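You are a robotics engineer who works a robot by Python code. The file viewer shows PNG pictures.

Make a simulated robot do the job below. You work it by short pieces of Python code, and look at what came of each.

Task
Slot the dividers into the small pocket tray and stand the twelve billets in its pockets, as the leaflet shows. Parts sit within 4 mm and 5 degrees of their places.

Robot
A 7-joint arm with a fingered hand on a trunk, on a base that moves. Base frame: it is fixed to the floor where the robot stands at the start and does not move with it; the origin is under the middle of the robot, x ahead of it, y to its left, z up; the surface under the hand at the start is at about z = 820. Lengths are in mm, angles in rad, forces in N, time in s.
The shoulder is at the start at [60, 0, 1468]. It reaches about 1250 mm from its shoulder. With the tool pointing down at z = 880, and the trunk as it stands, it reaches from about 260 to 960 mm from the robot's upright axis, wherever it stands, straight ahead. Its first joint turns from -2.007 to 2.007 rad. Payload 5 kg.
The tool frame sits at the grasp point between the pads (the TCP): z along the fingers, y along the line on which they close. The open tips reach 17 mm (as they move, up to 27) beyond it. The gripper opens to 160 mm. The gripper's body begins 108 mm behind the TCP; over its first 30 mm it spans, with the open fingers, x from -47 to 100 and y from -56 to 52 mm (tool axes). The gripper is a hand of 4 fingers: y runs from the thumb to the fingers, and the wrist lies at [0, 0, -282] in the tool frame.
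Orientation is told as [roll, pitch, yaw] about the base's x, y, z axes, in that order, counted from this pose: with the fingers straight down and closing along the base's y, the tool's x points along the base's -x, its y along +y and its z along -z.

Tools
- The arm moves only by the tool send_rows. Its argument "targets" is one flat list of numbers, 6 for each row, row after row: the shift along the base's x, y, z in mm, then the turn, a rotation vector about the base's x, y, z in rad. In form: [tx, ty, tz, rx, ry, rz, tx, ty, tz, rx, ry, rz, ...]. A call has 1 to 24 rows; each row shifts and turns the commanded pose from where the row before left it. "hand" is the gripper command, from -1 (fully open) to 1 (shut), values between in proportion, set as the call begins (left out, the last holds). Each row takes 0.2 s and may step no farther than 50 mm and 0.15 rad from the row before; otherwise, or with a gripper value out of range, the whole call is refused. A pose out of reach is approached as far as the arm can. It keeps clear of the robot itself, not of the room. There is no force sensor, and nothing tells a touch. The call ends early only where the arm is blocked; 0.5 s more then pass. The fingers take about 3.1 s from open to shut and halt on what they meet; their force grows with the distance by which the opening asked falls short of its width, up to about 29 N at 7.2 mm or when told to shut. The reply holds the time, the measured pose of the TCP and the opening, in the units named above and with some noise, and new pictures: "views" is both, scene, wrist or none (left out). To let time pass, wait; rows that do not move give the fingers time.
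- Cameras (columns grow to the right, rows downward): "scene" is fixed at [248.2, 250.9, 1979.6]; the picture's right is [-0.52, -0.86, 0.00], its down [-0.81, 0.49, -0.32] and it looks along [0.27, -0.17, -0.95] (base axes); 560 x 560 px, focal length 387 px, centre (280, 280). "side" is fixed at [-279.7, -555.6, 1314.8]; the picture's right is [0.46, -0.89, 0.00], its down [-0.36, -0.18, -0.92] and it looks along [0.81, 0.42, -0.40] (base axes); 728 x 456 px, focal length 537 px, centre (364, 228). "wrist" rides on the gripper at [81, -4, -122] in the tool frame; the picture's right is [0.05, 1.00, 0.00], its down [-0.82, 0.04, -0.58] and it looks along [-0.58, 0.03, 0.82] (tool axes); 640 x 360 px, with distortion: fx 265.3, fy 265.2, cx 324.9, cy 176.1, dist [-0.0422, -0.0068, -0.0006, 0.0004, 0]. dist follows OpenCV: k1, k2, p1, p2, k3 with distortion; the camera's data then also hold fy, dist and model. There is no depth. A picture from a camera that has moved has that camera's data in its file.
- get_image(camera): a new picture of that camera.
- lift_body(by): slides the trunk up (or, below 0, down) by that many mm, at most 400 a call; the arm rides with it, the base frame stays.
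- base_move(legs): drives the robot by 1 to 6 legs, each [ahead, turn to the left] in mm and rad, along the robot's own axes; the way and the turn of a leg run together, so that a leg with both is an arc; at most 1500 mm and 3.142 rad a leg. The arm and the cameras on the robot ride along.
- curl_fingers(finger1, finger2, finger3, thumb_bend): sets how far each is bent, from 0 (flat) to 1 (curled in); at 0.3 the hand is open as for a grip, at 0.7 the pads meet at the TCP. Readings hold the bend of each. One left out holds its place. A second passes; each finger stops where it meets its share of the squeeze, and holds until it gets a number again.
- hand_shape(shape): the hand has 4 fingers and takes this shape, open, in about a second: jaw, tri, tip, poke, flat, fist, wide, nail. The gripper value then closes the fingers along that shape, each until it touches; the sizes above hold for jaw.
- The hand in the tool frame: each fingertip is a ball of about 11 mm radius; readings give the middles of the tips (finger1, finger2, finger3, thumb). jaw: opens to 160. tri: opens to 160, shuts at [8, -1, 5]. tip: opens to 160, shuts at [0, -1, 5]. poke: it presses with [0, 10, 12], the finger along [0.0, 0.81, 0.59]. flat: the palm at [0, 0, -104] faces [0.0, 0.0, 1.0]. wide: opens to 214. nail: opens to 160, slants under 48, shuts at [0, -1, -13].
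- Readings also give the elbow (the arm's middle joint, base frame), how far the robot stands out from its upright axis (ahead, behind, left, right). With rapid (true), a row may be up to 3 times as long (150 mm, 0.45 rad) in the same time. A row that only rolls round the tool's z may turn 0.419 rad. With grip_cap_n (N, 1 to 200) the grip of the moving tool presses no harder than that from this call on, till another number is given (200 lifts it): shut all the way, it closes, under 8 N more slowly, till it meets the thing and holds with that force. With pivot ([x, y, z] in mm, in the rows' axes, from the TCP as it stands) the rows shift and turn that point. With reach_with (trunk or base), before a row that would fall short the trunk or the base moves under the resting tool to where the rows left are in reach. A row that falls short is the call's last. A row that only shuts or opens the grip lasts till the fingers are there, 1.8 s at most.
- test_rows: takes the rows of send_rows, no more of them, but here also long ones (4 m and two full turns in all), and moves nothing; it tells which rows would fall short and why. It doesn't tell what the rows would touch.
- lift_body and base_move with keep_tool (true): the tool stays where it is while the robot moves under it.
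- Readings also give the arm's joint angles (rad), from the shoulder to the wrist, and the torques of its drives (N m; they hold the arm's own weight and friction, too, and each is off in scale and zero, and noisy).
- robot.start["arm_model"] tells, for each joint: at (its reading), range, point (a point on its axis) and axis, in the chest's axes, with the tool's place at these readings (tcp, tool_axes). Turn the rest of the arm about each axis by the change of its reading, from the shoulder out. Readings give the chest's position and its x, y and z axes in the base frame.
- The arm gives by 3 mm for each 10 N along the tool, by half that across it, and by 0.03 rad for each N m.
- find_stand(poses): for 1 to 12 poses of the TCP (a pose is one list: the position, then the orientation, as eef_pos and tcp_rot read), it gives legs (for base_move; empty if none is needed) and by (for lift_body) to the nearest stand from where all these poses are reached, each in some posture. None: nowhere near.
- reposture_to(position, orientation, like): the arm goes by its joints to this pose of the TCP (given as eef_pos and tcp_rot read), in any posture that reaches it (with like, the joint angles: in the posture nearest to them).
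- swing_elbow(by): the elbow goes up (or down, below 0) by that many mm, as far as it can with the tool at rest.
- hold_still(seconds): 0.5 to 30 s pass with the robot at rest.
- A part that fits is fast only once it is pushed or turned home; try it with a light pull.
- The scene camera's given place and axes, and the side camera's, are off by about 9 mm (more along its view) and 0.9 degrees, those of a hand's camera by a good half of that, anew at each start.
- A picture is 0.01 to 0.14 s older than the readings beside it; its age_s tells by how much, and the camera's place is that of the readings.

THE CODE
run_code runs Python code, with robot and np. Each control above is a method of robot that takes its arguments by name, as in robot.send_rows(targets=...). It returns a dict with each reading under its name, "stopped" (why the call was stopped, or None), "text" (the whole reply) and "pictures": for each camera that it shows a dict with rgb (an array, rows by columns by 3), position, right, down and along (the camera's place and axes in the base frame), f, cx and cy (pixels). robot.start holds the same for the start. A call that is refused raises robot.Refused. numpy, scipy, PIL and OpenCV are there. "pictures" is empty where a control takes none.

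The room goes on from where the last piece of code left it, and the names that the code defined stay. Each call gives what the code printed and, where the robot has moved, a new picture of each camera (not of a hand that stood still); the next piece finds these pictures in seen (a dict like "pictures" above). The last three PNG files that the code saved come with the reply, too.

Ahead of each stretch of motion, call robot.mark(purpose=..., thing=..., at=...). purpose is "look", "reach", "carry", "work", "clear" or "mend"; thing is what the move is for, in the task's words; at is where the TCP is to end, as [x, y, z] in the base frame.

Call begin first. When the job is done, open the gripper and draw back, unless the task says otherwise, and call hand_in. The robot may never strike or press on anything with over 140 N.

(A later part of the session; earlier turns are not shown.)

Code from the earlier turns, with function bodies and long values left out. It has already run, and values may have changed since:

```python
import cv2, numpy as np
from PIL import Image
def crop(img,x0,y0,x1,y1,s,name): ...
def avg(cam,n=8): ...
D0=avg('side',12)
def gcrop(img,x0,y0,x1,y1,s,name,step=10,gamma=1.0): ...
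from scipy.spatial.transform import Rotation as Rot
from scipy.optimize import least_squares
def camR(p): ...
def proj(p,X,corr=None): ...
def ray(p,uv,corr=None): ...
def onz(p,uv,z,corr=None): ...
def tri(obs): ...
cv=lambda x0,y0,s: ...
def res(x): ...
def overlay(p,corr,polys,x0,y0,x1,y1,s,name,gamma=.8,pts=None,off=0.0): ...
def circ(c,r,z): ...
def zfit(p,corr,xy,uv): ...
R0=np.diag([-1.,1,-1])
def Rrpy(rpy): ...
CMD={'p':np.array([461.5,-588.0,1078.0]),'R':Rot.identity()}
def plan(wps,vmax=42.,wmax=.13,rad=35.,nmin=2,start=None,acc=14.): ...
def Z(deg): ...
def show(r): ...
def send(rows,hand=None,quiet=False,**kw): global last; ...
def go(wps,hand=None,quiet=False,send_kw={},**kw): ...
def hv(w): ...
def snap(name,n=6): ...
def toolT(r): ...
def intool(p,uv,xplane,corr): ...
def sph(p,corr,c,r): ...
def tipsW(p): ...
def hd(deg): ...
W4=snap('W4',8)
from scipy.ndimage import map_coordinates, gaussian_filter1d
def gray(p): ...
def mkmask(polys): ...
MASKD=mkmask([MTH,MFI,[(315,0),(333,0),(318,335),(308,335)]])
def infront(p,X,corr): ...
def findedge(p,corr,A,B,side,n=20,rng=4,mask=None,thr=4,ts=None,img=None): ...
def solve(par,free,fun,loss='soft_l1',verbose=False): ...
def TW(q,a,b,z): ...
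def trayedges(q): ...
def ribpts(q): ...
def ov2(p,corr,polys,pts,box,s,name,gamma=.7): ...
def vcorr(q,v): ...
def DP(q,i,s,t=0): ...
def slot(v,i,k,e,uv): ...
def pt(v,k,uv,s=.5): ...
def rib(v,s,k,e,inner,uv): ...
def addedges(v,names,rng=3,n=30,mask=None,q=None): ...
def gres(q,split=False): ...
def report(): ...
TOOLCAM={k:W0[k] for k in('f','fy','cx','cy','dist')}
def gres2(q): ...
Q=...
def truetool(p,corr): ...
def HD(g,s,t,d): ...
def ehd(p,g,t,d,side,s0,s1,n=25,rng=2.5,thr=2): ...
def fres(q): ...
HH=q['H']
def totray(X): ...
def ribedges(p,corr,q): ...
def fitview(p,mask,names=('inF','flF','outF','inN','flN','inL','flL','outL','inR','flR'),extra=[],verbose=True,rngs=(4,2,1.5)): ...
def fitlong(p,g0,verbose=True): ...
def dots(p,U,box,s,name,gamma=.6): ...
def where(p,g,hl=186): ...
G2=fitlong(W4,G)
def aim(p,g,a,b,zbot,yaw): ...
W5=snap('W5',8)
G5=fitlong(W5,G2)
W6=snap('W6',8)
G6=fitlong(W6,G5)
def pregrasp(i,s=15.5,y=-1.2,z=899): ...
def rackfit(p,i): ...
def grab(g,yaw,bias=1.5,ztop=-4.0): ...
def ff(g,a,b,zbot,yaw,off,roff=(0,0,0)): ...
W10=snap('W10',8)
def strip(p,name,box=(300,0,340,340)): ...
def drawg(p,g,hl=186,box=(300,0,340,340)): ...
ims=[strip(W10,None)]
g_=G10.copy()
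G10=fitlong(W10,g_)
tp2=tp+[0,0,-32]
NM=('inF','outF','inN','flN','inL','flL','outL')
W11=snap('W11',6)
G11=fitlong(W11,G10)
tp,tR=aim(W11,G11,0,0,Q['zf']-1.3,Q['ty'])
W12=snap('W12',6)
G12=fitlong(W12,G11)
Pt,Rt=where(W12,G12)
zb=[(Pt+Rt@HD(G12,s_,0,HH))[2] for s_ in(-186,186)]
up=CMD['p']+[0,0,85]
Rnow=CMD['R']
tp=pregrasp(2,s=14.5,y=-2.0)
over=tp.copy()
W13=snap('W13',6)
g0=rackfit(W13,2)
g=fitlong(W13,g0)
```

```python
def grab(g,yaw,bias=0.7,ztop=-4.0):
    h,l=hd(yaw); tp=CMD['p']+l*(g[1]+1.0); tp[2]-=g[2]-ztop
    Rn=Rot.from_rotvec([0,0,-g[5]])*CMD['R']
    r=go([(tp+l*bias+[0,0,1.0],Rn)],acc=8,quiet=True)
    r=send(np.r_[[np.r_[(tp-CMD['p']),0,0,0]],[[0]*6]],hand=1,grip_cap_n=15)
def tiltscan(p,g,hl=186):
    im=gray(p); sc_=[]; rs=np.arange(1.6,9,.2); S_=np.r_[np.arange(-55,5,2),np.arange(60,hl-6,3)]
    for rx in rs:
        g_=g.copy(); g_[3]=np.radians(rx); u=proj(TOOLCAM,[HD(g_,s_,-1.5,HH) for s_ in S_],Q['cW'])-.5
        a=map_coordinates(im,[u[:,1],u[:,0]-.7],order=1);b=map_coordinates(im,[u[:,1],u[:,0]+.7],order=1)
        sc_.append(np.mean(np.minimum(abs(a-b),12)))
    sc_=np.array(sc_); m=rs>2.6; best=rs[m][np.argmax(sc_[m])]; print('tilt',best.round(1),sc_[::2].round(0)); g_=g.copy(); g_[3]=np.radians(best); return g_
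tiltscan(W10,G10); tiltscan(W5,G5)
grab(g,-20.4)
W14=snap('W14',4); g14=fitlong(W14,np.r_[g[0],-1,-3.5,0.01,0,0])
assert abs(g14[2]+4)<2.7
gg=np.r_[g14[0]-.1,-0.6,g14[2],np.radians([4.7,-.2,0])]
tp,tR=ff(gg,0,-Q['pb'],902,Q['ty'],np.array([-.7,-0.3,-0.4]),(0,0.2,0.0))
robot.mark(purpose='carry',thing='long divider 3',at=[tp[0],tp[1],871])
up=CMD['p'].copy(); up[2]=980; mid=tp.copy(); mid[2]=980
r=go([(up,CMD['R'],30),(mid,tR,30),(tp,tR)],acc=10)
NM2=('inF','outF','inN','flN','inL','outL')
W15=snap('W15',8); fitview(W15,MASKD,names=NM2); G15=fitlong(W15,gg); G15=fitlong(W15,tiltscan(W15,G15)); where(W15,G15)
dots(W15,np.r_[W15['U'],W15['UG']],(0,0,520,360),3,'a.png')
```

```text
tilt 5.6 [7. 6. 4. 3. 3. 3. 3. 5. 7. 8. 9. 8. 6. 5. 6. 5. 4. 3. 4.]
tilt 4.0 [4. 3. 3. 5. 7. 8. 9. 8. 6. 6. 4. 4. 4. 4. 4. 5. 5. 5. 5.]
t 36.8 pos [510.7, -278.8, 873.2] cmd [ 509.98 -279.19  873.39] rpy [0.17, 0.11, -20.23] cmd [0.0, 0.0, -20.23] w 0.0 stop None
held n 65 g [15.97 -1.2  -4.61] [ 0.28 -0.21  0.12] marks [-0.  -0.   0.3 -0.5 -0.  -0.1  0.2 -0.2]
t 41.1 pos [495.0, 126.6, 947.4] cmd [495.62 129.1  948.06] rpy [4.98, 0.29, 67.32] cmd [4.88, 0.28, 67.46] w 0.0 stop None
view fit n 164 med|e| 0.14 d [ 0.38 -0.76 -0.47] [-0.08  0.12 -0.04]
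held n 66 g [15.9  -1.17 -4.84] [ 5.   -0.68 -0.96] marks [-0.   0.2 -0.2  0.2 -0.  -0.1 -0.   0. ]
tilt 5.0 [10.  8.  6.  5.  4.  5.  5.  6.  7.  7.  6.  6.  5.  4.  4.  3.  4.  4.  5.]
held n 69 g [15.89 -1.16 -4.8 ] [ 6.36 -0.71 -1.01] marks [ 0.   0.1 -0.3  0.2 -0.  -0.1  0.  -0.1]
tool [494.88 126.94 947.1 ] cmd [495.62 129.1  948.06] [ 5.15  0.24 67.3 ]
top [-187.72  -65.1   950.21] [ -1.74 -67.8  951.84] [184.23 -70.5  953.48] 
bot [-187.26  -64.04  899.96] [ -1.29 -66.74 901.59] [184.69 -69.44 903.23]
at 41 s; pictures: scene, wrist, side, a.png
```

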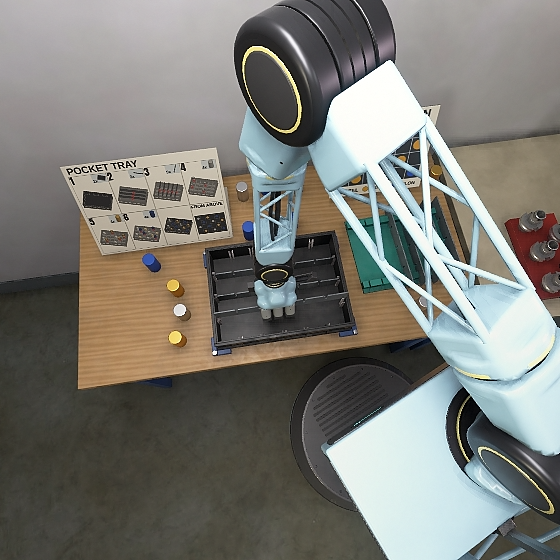

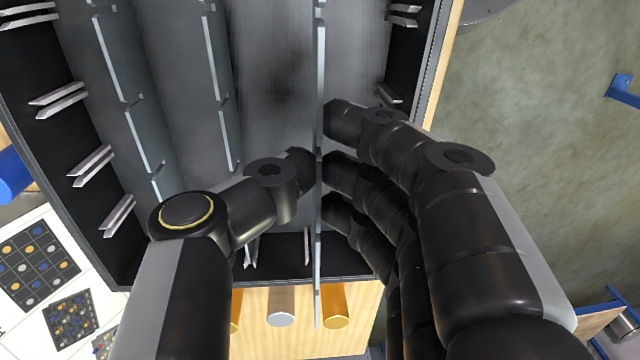

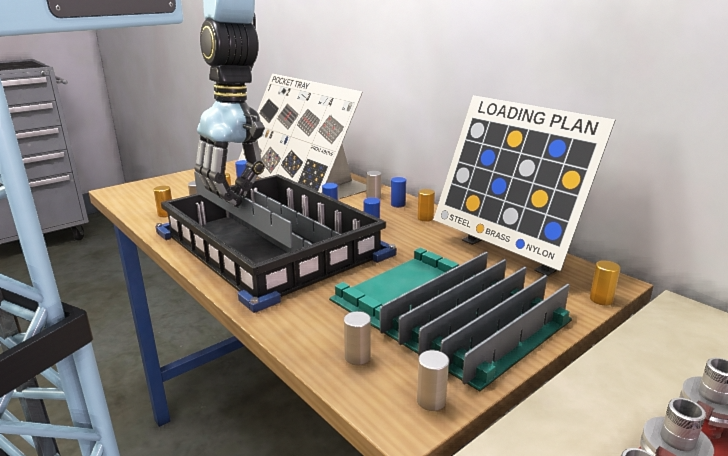

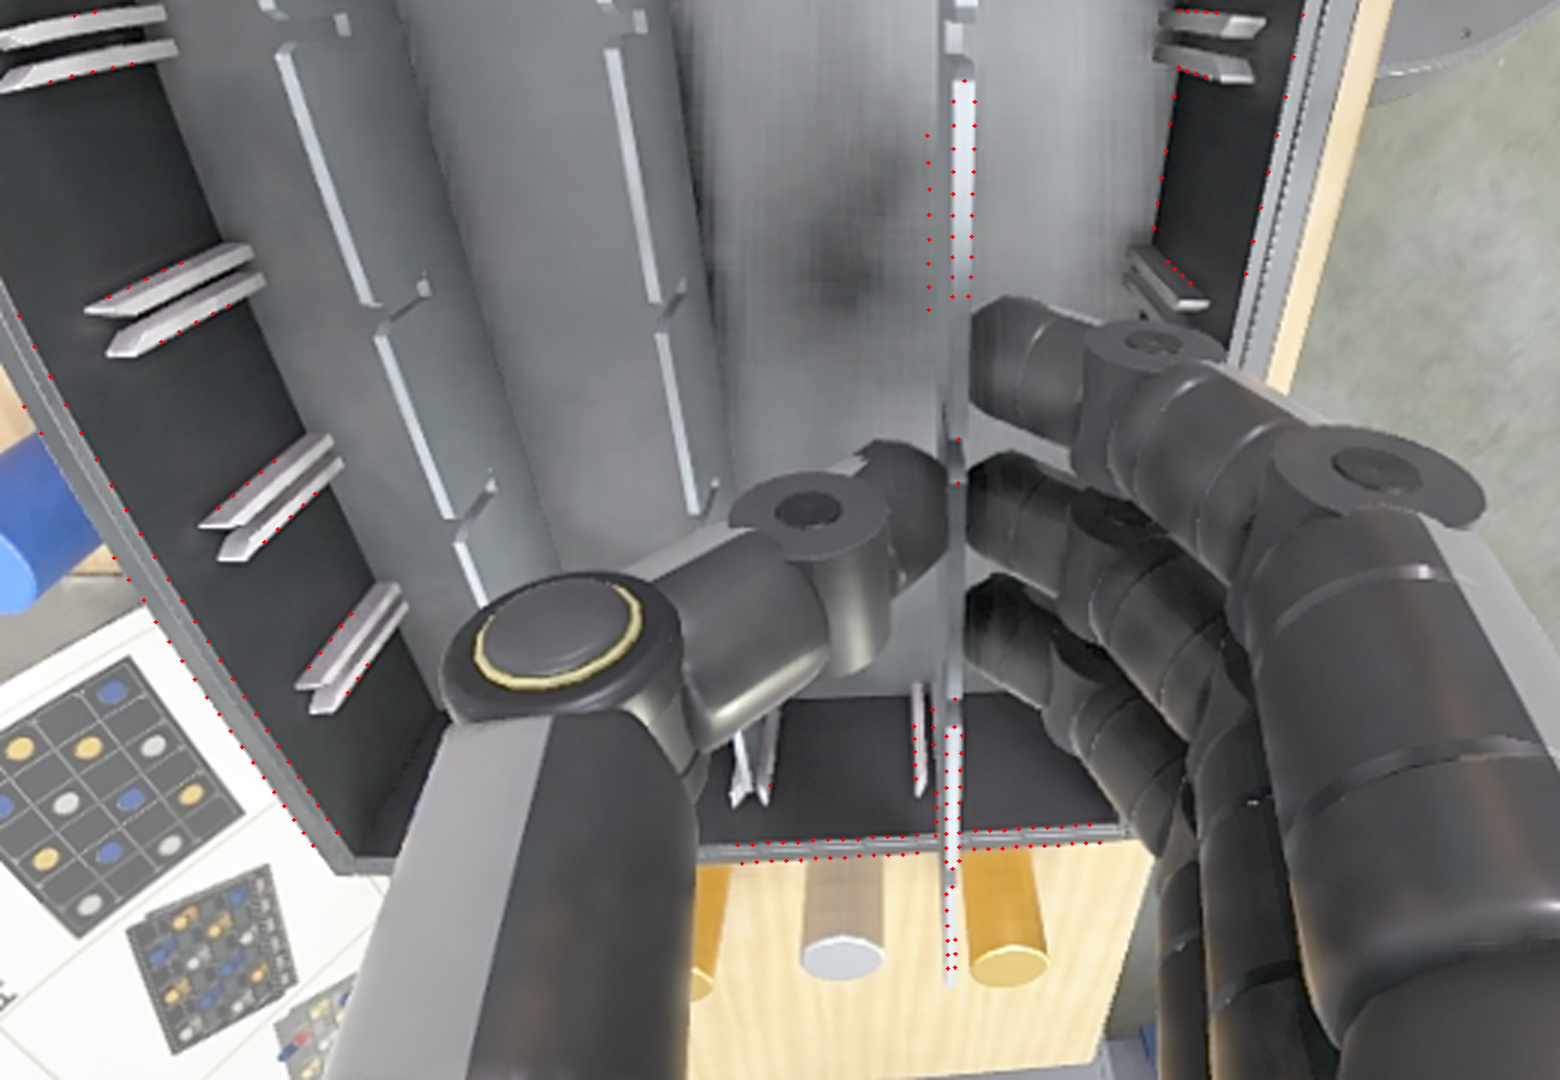

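```python
ims=[strip(W15,None)]
for rx in(4,5,6):
    g_=G15.copy(); g_[3]=np.radians(rx); ims.append(drawg(W15,g_))
Image.fromarray(np.hstack(ims)).save('a.png')
D15=avg('side',4); S15=avg('scene',4)
g_=G15.copy(); g_[3]=np.radians(5); Pt,Rt=truetool(W15,W15['corr'])
pl=[[Pt+Rt@HD(g_,*z) for z in [(-186,1.5,0),(186,1.5,0),(186,1.5,HH),(-186,1.5,HH),(-186,1.5,0)]]]
ov2(D15,Q['cD'],pl,None,(180,160,310,260),9,'b.png')
ov2(S15,Q['cS'],pl,None,(200,270,360,330),9,'c.png')
```

```text
at 41 s; pictures: a.png, b.png, c.png
```

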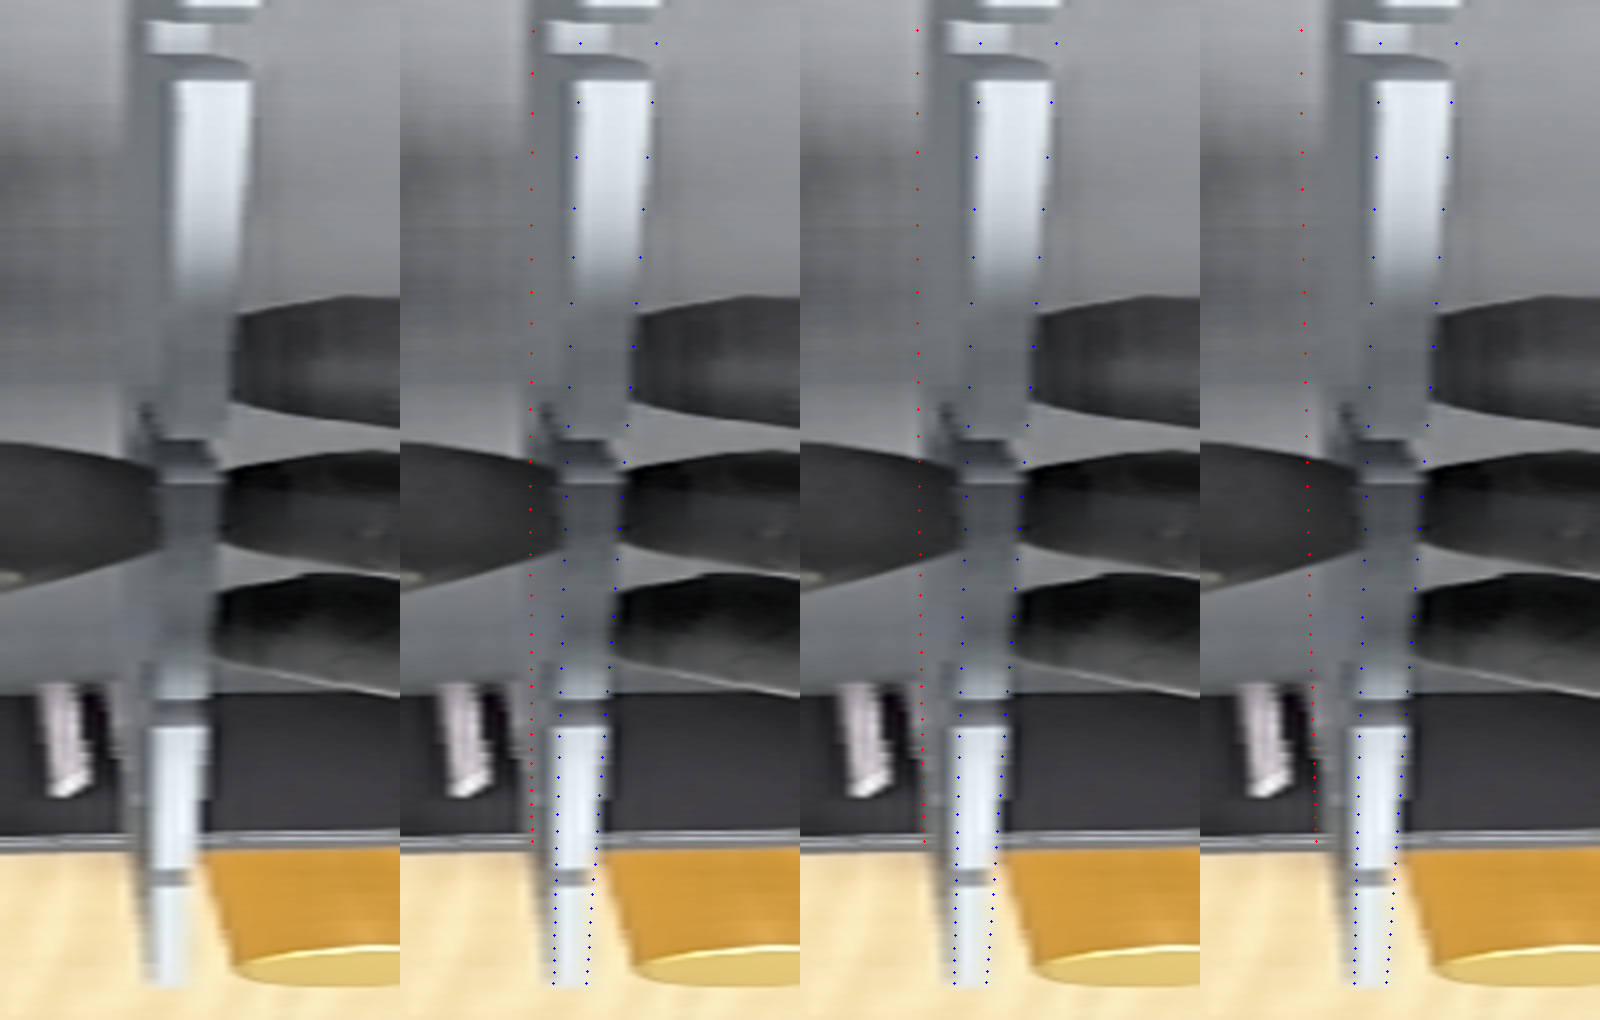

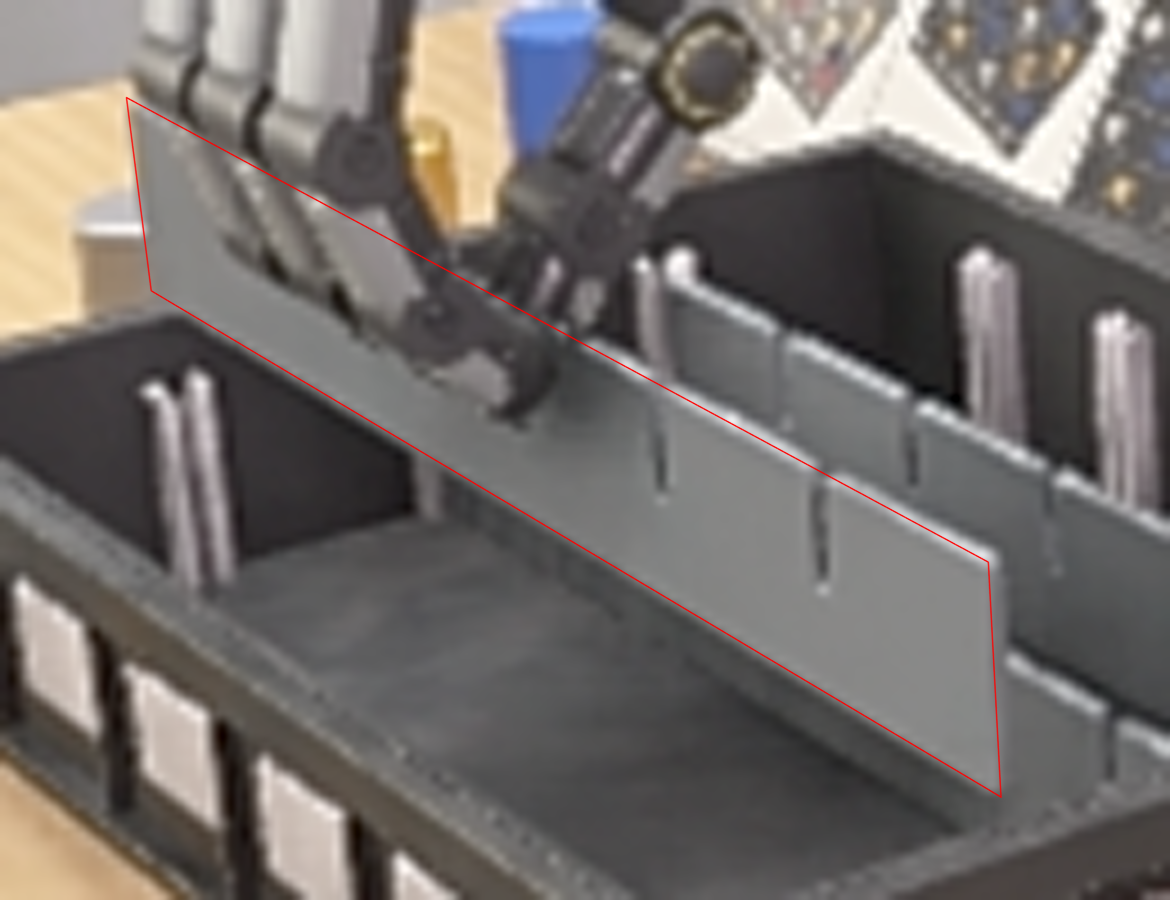

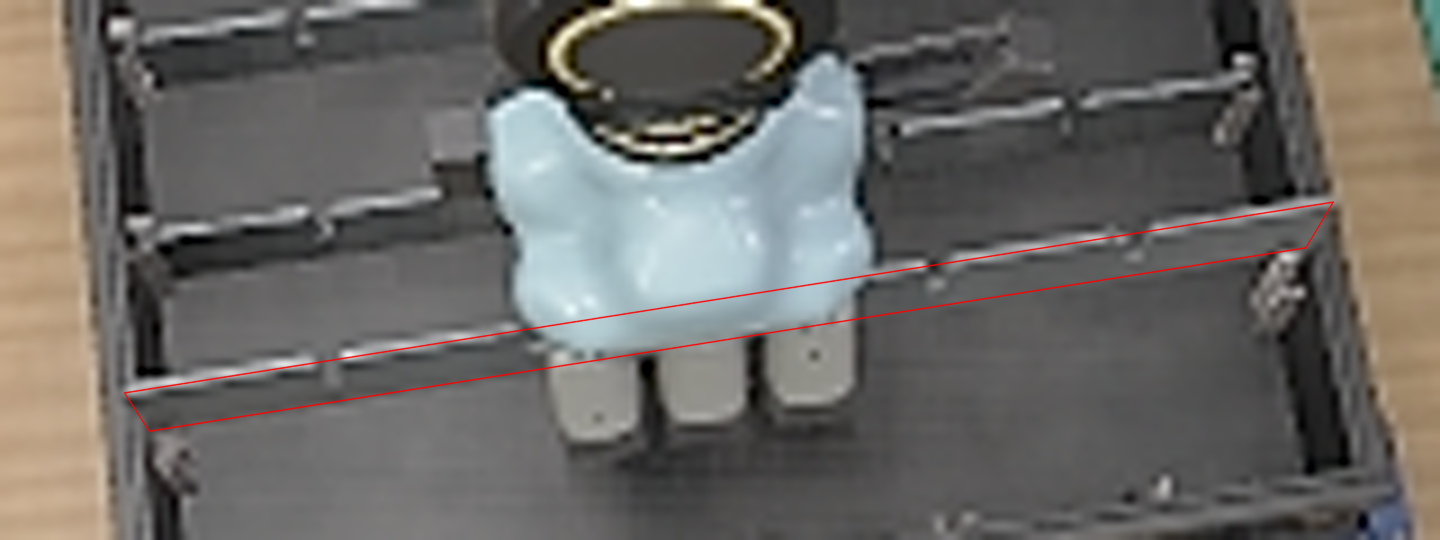

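```python
G15[3]=np.radians(4.6); where(W15,G15)
tp,tR=aim(W15,G15,0,-Q['pb'],898,Q['ty']); tp2=tp+[0,0,-32]; print(tp,tR.as_euler('xyz',degrees=True))
r=go([(tp,tR,1),(tp2,tR)],acc=3,vmax=7)
W16=snap('W16',6); fitview(W16,MASKD,names=NM2); G16=fitlong(W16,G15); G16[3]=np.radians(4.6); Pt,Rt=where(W16,G16)
dots(W16,np.r_[W16['U'],W16['UG']],(0,0,520,360),3,'a.png')
T=totray([Pt+Rt@HD(G16,s_,0,HH) for s_ in(-186,186)])
assert abs(T[:,1]+Q['pb']).max()<1.6 and abs(T[0,2]-T[1,2])<3 and abs(G16[2]-G15[2])<1
tp,tR=aim(W16,G16,0,-Q['pb'],Q['zf']-1.3,Q['ty'])
r=go([(tp,tR)],acc=4,vmax=9)
W17=snap('W17',6); fitview(W17,MASKD,names=NM2); G17=fitlong(W17,G16); Pt,Rt=where(W17,G17)
dots(W17,np.r_[W17['U'],W17['UG']],(0,0,520,360),3,'b.png')
```

```text
tool [494.88 126.94 947.1 ] cmd [495.62 129.1  948.06] [ 5.15  0.24 67.3 ]
top [-187.72  -65.13  950.16] [ -1.74 -67.8  951.84] [184.23 -70.46 953.52] 
bot [-187.27  -65.62  899.9 ] [ -1.3  -68.28 901.59] [184.68 -70.95 903.27]
[495.39 131.06 944.32] [ 4.33  0.79 66.63]
t 42.9 pos [494.5, 130.4, 911.3] cmd [495.39 131.06 912.32] rpy [4.24, 0.92, 66.75] cmd [4.33, 0.79, 66.63] w 0.0 stop None
view fit n 135 med|e| 0.13 d [ 1.06 -0.23  0.66] [-0.17  0.07  0.01]
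held n 67 g [15.89 -1.08 -4.75] [ 4.9  -0.84 -0.88] marks [ 0.   0.1 -0.3  0.2 -0.  -0.3  0.1 -0.3]
tool [494.43 130.42 911.28] cmd [495.39 131.06 912.32] [ 4.24  0.83 66.76]
top [-184.67  -69.36  916.03] [  1.33 -69.86 916.16] [187.33 -70.36 916.29] 
bot [-184.63  -69.04  865.77] [  1.37 -69.55 865.9 ] [187.36 -70.05 866.03]
t 44.7 pos [496.9, 128.8, 871.0] cmd [495.66 129.51 869.6 ] rpy [4.7, 0.92, 66.69] cmd [4.69, 0.83, 66.48] w 0.0 stop None
view fit n 78 med|e| 0.2 d [ 0.56 -0.6   0.71] [-0.11  0.05  0.02]
held n 66 g [15.89 -1.07 -4.74] [ 4.72 -0.84 -0.93] marks [ 0.   0.1 -0.4  0.2 -0.  -0.2  0.1 -0.1]
tool [494.95 130.13 869.17] cmd [495.66 129.51 869.6 ] [ 4.72  0.71 66.73]
top [-184.75  -68.66  873.46] [  1.25 -69.23 874.  ] [187.25 -69.81 874.55] 
bot [-184.6   -68.67  823.2 ] [  1.4  -69.24 823.74] [187.39 -69.81 824.29]
at 45 s; pictures: scene, wrist, side, a.png, b.png
```

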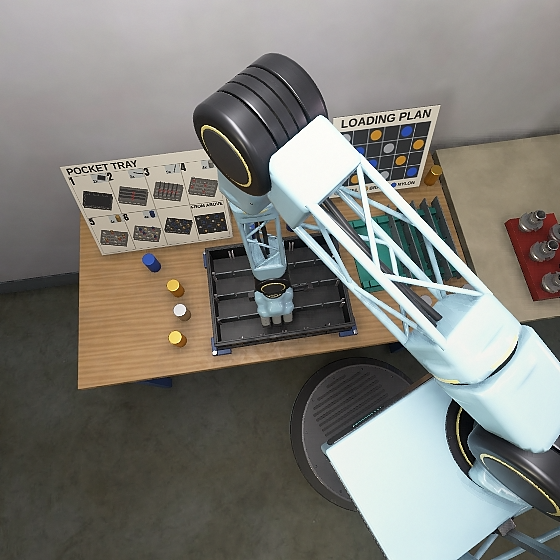

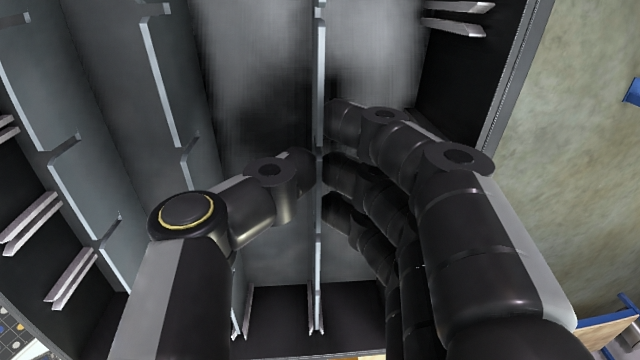

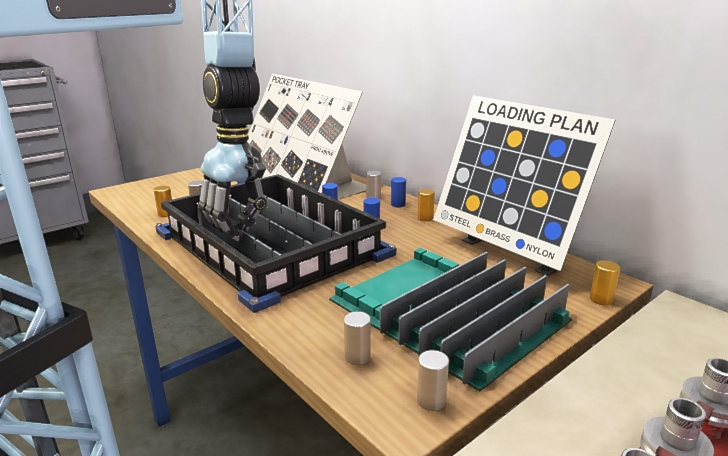

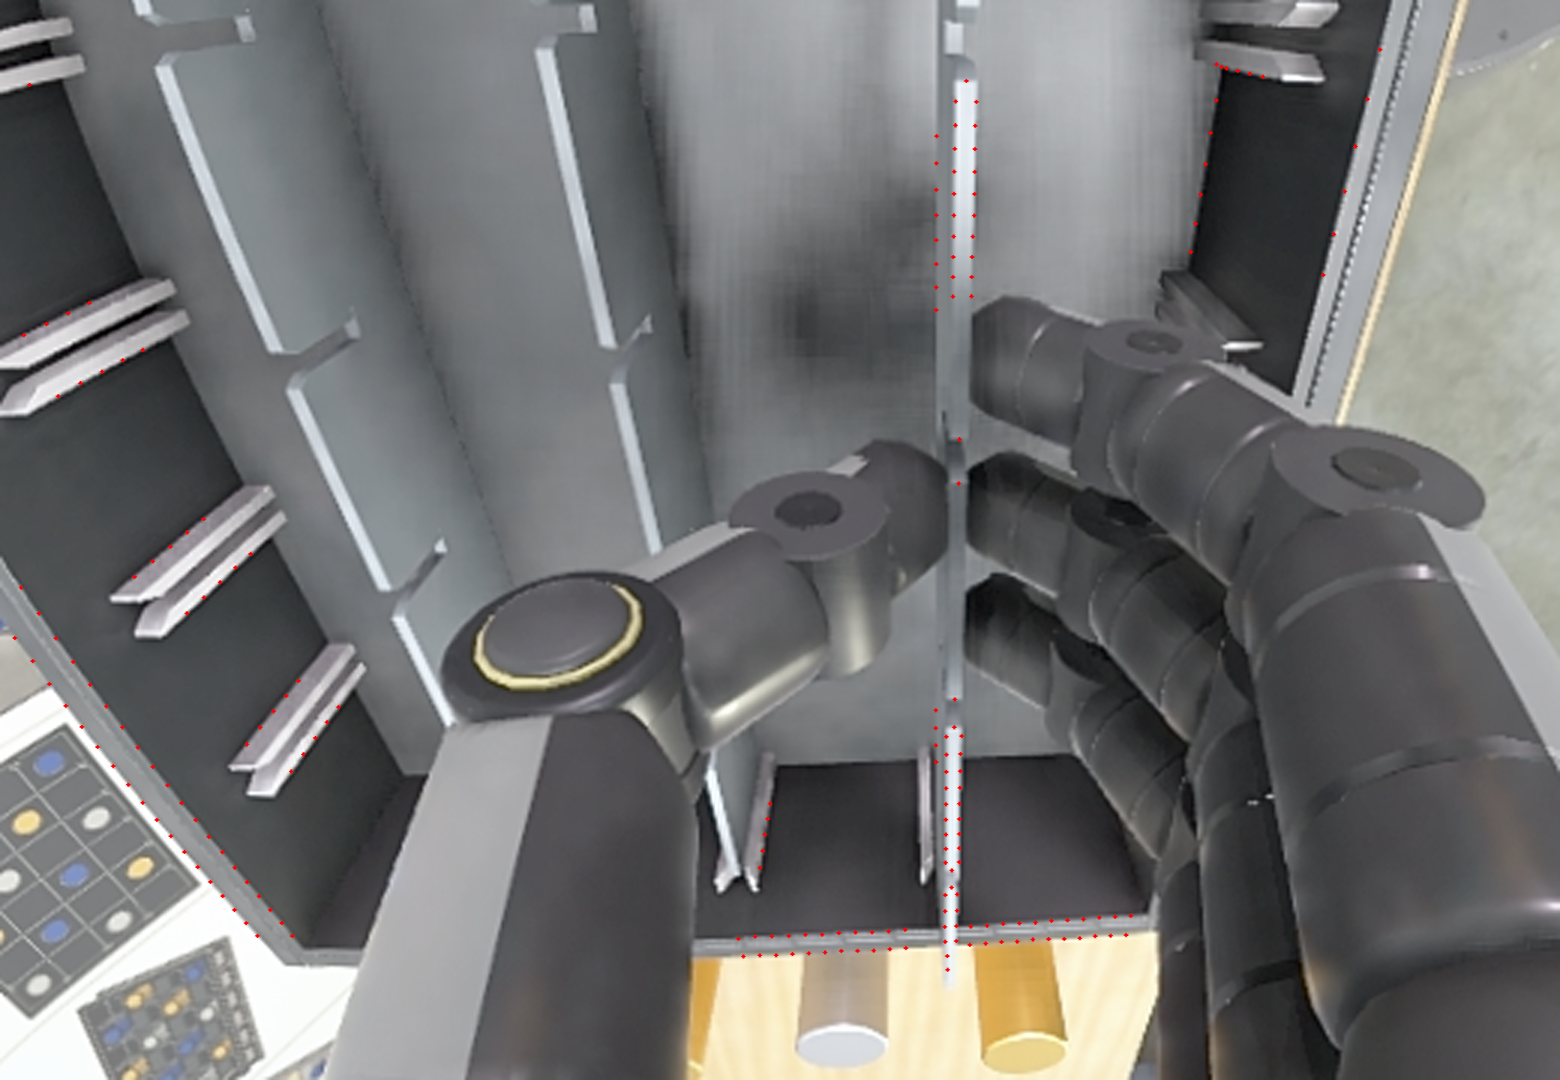

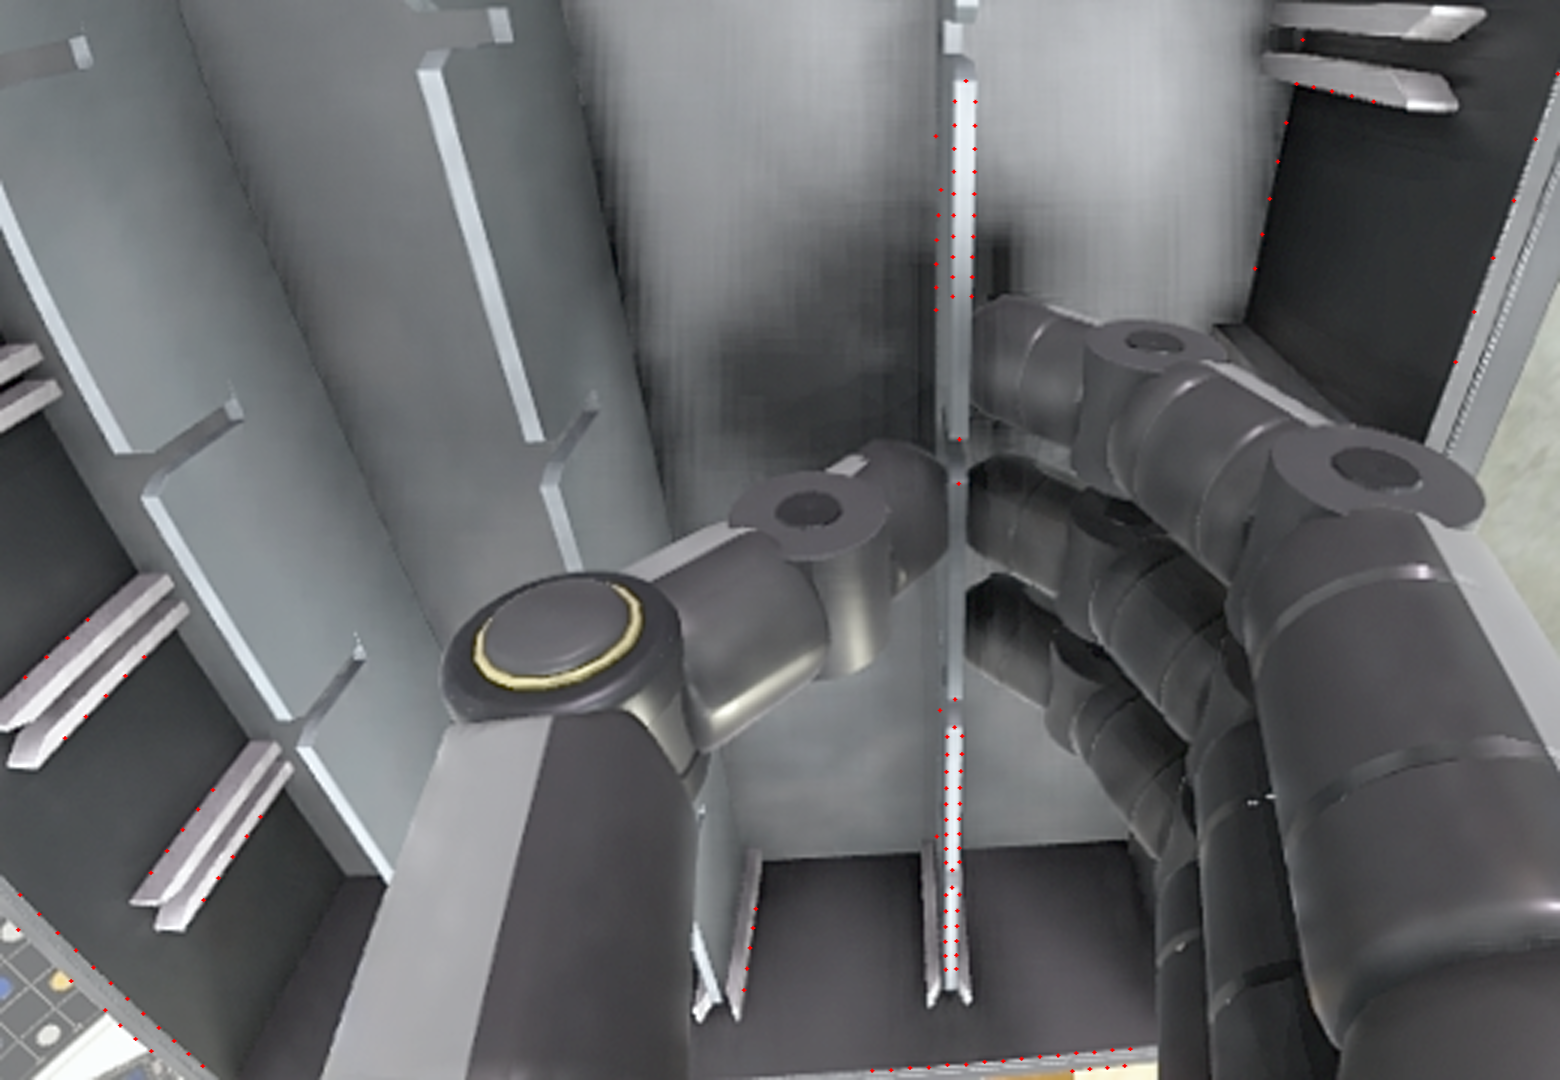

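```python
def endscan(p,g,s0,rng=4):
    im=p['rgb'].astype(np.float32); ss=np.arange(s0-rng*3,s0+rng*3,.25)
    prof=0
    for t in(-.5,0,.5):
        u=proj(TOOLCAM,[HD(g,s_,t,0) for s_ in ss],Q['cW'])-.5
        prof=prof+np.stack([map_coordinates(im[...,c],[u[:,1],u[:,0]],order=1) for c in range(3)],1)
    d=np.linalg.norm(gaussian_filter1d(prof/3,4,order=1,axis=0),axis=1); j=np.argmax(d); return ss[j],proj(TOOLCAM,HD(g,ss[j],0,0),Q['cW'])[0],d[j]
for p,g_ in((W4,G2),(W6,G6),(W10,G10),(W11,G11),(W15,G15),(W16,G16)): print(endscan(p,g_,184))
ROLL=4.6
def Rroll(yaw,roll=ROLL): return Rot.from_matrix(Z(yaw).as_matrix()@R0@Rot.from_rotvec([np.radians(roll),0,0]).as_matrix().T@R0)
GS=np.r_[16,-0.8,-4.0,np.radians(ROLL),0,0]
def pre_short(i,lift=24):
    R=Rroll(-20.4); p=DP(Q,i,0)-(R.as_matrix()@R0)@GS[:3]-np.array([-.3,-.5,-.8]); return p+[0,0,lift],R
robot.mark(purpose='clear',thing='long divider 3',at=list(CMD['p']+[0,0,60]))
r=send([[0]*6],hand=hv(10),quiet=True)
up=CMD['p']+[0,0,85]; Rnow=CMD['R']
tp,tR=pre_short(7); over=tp.copy(); over[2]=955
robot.mark(purpose='reach',thing='short divider 1',at=[tp[0],tp[1],874])
r=go([(up,Rnow,45),(over,tR,45),(tp,tR)])
print(r['joint angles'])
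W18=snap('W18',6)
g0=rackfit(W18,7); print(g0[:3],np.degrees(g0[3:]))
Pt,Rt=truetool(W18,Q['cW'])
pl=[[DP(Q,i,-136),DP(Q,i,136)] for i in range(3,8)]
pts=[DP(Q,i,k*Q['pb'],-1.5)-[0,0,24.8] for i in range(3,8) for k in(-1,0,1)]
ov2(W18,Q['cW'],pl,pts,(160,0,640,340),3.2,'a.png')
```

```text
(np.float64(186.0), array([314.38, 327.69]), np.float32(2.7278636))
(np.float64(185.25), array([314.71, 327.03]), np.float32(14.566058))
(np.float64(184.25), array([313.99, 323.02]), np.float32(2.6178098))
(np.float64(184.0), array([313.68, 323.03]), np.float32(2.5533566))
(np.float64(185.25), array([316.96, 329.31]), np.float32(2.9762952))
(np.float64(185.75), array([316.62, 329.96]), np.float32(2.4906833))
t 50.5 pos [438.8, -471.4, 897.7] cmd [ 440.54 -468.04  897.92] rpy [4.76, 0.17, -20.11] cmd [4.6, 0.0, -20.4] w 9.6 stop None
[1.168, 1.211, 0.302, 1.751, -0.733, 0.335, -1.559]
[17.22 -0.71 20.24] [ 4.78 -0.18  0.25]
at 51 s; pictures: scene, wrist, side, a.png
```

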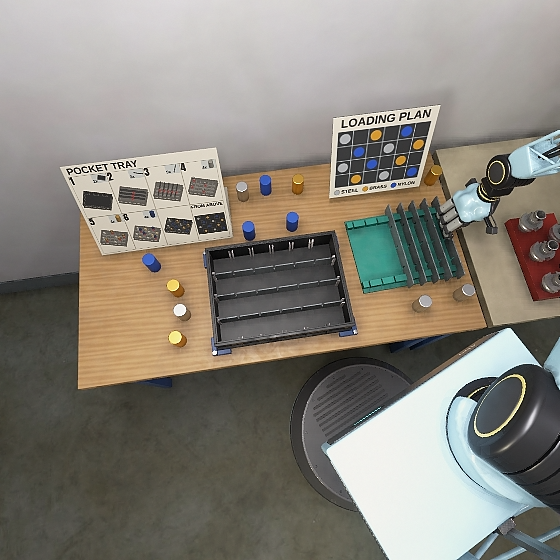

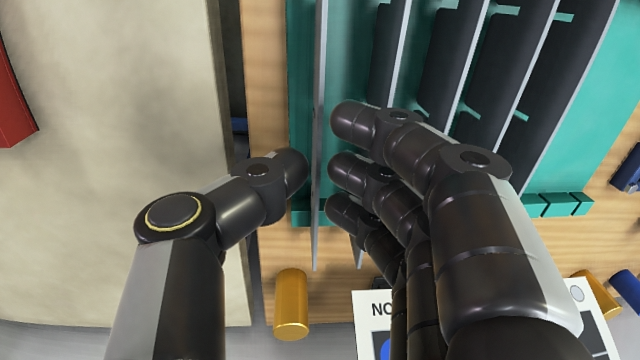

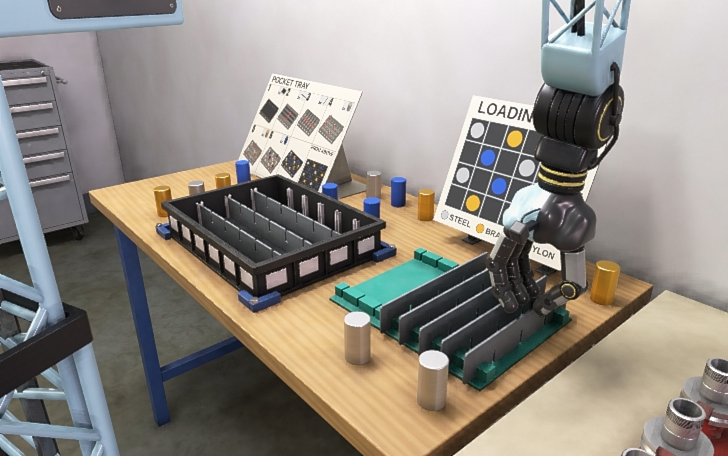

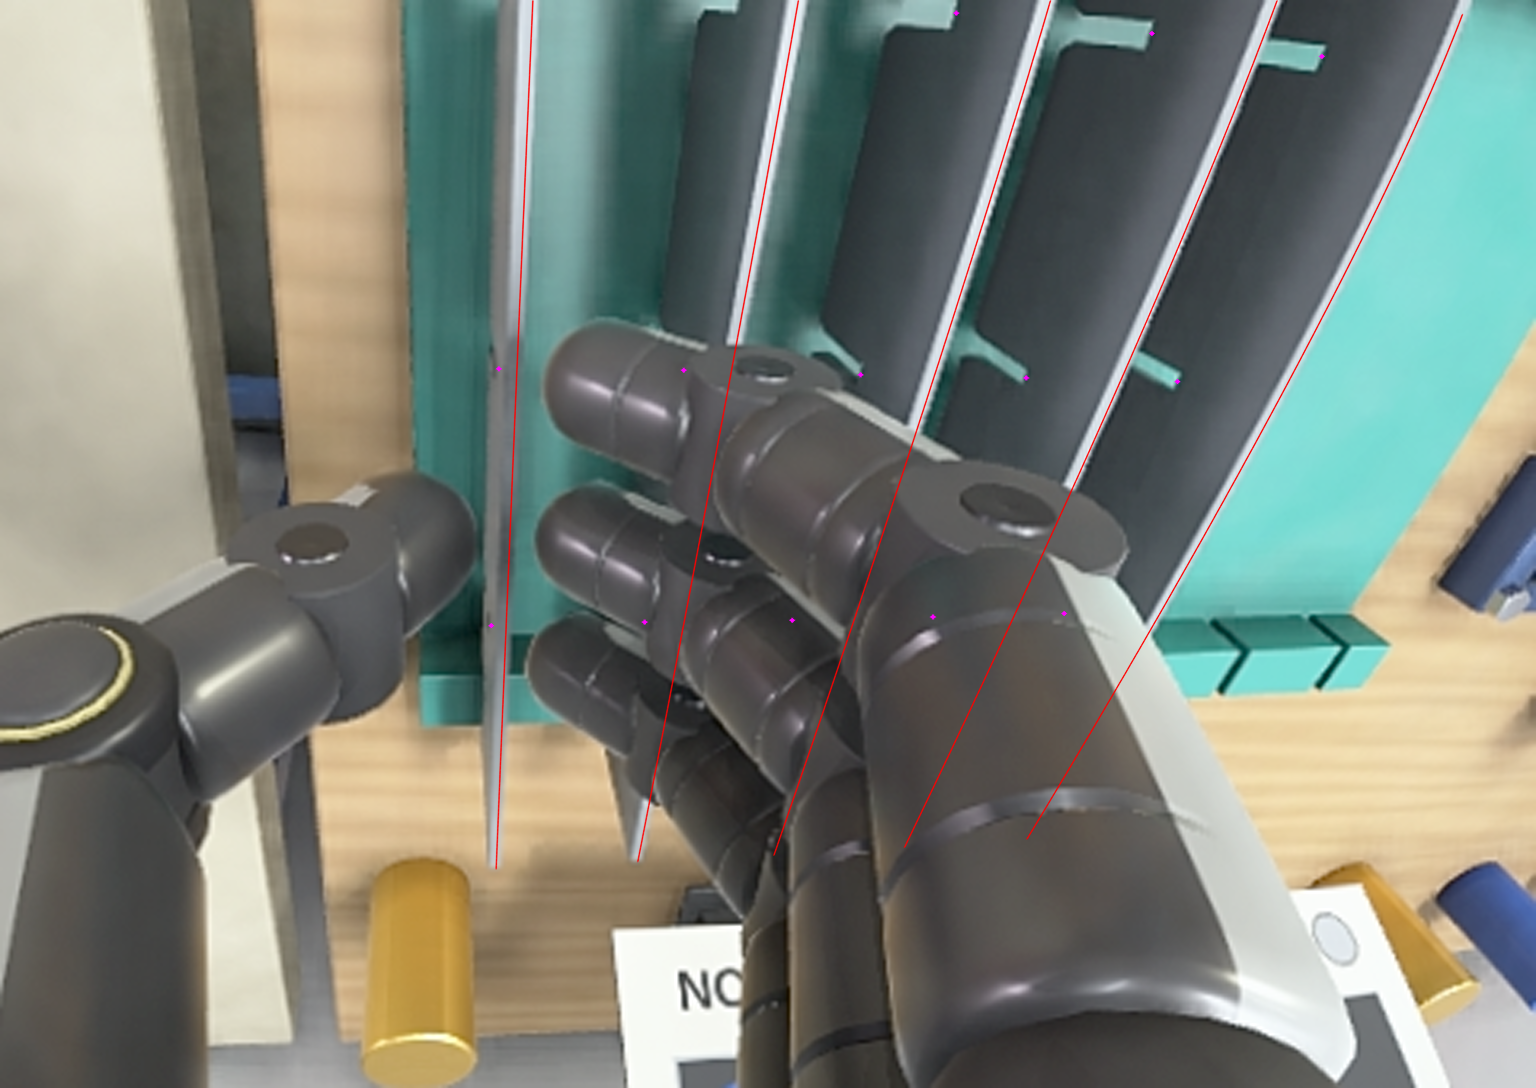

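```python
HS=135.2
def scan2(cam,corr,im,X,dirv,along,pol,rng,thr=3,hw=1):
    u=proj(cam,[X,X+dirv,X+along],corr); tg=u[2]-u[0]; tg/=np.linalg.norm(tg); nr=np.array([-tg[1],tg[0]]); nr*=np.sign((u[1]-u[0])@nr)
    if not(3<u[0,1]<im.shape[0]-3 and 3<u[0,0]<im.shape[1]-3): return
    ss=np.arange(-rng-1.5,rng+1.51,.25); qq=u[0]+ss[:,None,None]*nr+np.arange(-hw,hw+.1,.5)[None,:,None]*tg-.5
    if im.ndim==2: 
        d=gaussian_filter1d(map_coordinates(im,[qq[...,1],qq[...,0]],order=1,mode='nearest').mean(1),2.,order=1)*4; d=d*pol if pol else abs(d)
    else:
        d=np.sqrt(sum((gaussian_filter1d(map_coordinates(im[...,c].astype(float),[qq[...,1],qq[...,0]],order=1,mode='nearest').mean(1),2.,order=1)*4)**2 for c in range(3))/3)
    j=6+np.argmax(d[6:-6])
    if d[j]<thr or j in(6,len(d)-7): return
    den=d[j-1]-2*d[j]+d[j+1]; return u[0]+(ss[j]+(.125*(d[j-1]-d[j+1])/den if den<0 else 0))*nr,nr
ex=np.array([-1.,0,0]);ey=np.array([0,1.,0]);ez=np.array([0,0,1.])
def fitshort(p,g0,sd0=(1,2,.7,.02,.004,.02),bottom=True,Dv=None,verbose=True,rngs=(3,2,1.5)):
    g0=np.array(g0,float); g=g0.copy(); im=gray(p)
    if Dv is not None: Pt,Rt=truetool(p,p['corr'])
    for rng in rngs:
        obs=[];ob2=[]
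        def add(s_,t,d_,dirv,along,pol,w,img=im,rg=None,**k):
            f=scan2(TOOLCAM,Q['cW'],img,HD(g,s_,t,d_),dirv,along,pol,rg or rng,**k)
            if f: obs.append(((s_,t,d_),*f,w))
        add(HS,0,0,ex,ey,0,.35,img=p['rgb'],hw=.5)
        for s_ in list(np.arange(-66,-28,3))+list(np.arange(70,130,5)):
            for e in(-1,1): add(s_,1.5*e,0,ey,ex,-e,.5,hw=2)
        if bottom:
            for s_ in list(np.arange(-55,-8,5))+list(np.arange(85,128,6)): add(s_,-1.5,HH,ey,ex,0,.6,hw=3,thr=2,rg=1.0)
        if Dv is not None:
            def add2(s_,t,d_,dirv,along,pol):
                f=scan2(D0,Q['cD'],gray(Dv),Pt+Rt@HD(g,s_,t,d_),Rt@dirv,Rt@along,pol,1.5,hw=1.5)
                if f: ob2.append(((s_,t,d_),*f,.5))
            for s_ in np.arange(-125,126,12): add2(s_,-1.5,HH,ez,ex,0)
            for d_ in(10,17,24,31,38): add2(-HS-.8,1.5,d_,ex,ez,0); add2(HS+.8,-1.5,d_,ex,ez,0)
        def rs(o,cam,corr,tf):
            if not o: return lambda x:[]
            S_=[z[0] for z in o];U=np.array([z[1] for z in o]);N=np.array([z[2] for z in o]);Wt=np.array([z[3] for z in o])
            return lambda x:((proj(cam,tf(np.array([HD(x,*z) for z in S_])),corr)-U)*N).sum(1)/Wt
        r1=rs(obs,TOOLCAM,Q['cW'],lambda X:X); r2=rs(ob2,D0,Q['cD'],lambda X:X@Rt.T+Pt)
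        s=least_squares(lambda x:np.r_[r1(x),r2(x),(x-g0)/sd0],g,loss='cauchy',f_scale=1.5,x_scale=[1,1,1,.01,.01,.01]); g=s.x
    if verbose: print('short n',len(obs),len(ob2),'g',g[:3],np.degrees(g[3:]),'end',obs[0][0][0]==HS,(r1(g)[0]*.35).round(2),'side',(np.array(r2(g))*.5).round(1) if ob2 else '')
    p['UG']=np.array([o[1] for o in obs])
    if Dv is not None: Dv['UG']=np.array([o[1] for o in ob2])
    return g
def grab_short(p,g):
    Pt,Rt=truetool(p,Q['cW']); Rc=p['cmd']['R'].as_matrix()@R0
    Rd=Rc@Rot.from_rotvec(g[3:]).as_matrix(); Cd=p['cmd']['p']+Rc@g[:3]
    yaw=np.degrees(np.arctan2(-Rd[1,0],-Rd[0,0])); Rn=Rroll(yaw); Rn=Rot.from_rotvec([0,0,-g[5]])*p['cmd']['R']
    tp=Cd-(Rn.as_matrix()@R0)@np.array([16,-1.0,-4.0]); print('shift',tp-CMD['p'])
    go([(tp,Rn)],acc=8,quiet=True)
    send([[0]*6],hand=1,grip_cap_n=15)
g=fitshort(W18,g0,sd0=(1,2,.6,.01,.003,.02))
dots(W18,W18['UG'],(200,0,440,340),3.2,'a.png')
grab_short(W18,g)
W19=snap('W19',6); g0=rackfit(W19,7); print(g0[:3],np.degrees(g0[3:])); g19=fitshort(W19,g0,sd0=(1,2,.6,.01,.003,.02))
dots(W19,W19['UG'],(200,0,440,340),3.2,'b.png')
```

```text
short n 59 0 g [17.11 -1.2  20.3 ] [ 4.72 -0.2   0.2 ] end True -0.02 side 
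shift [ -0.45   1.98 -24.24]
t 52.6 pos [441.6, -468.2, 873.1] cmd [ 440.09 -466.06  873.68] rpy [4.81, 0.23, -20.63] cmd [4.6, 0.0, -20.6] w 0.0 stop None
[16.2  -0.99 -5.13] [ 4.75 -0.21 -0.23]
short n 62 0 g [16.42 -1.34 -4.78] [ 5.32 -0.19 -0.09] end True 0.04 side
at 53 s; pictures: scene, wrist, side, a.png, b.png
```

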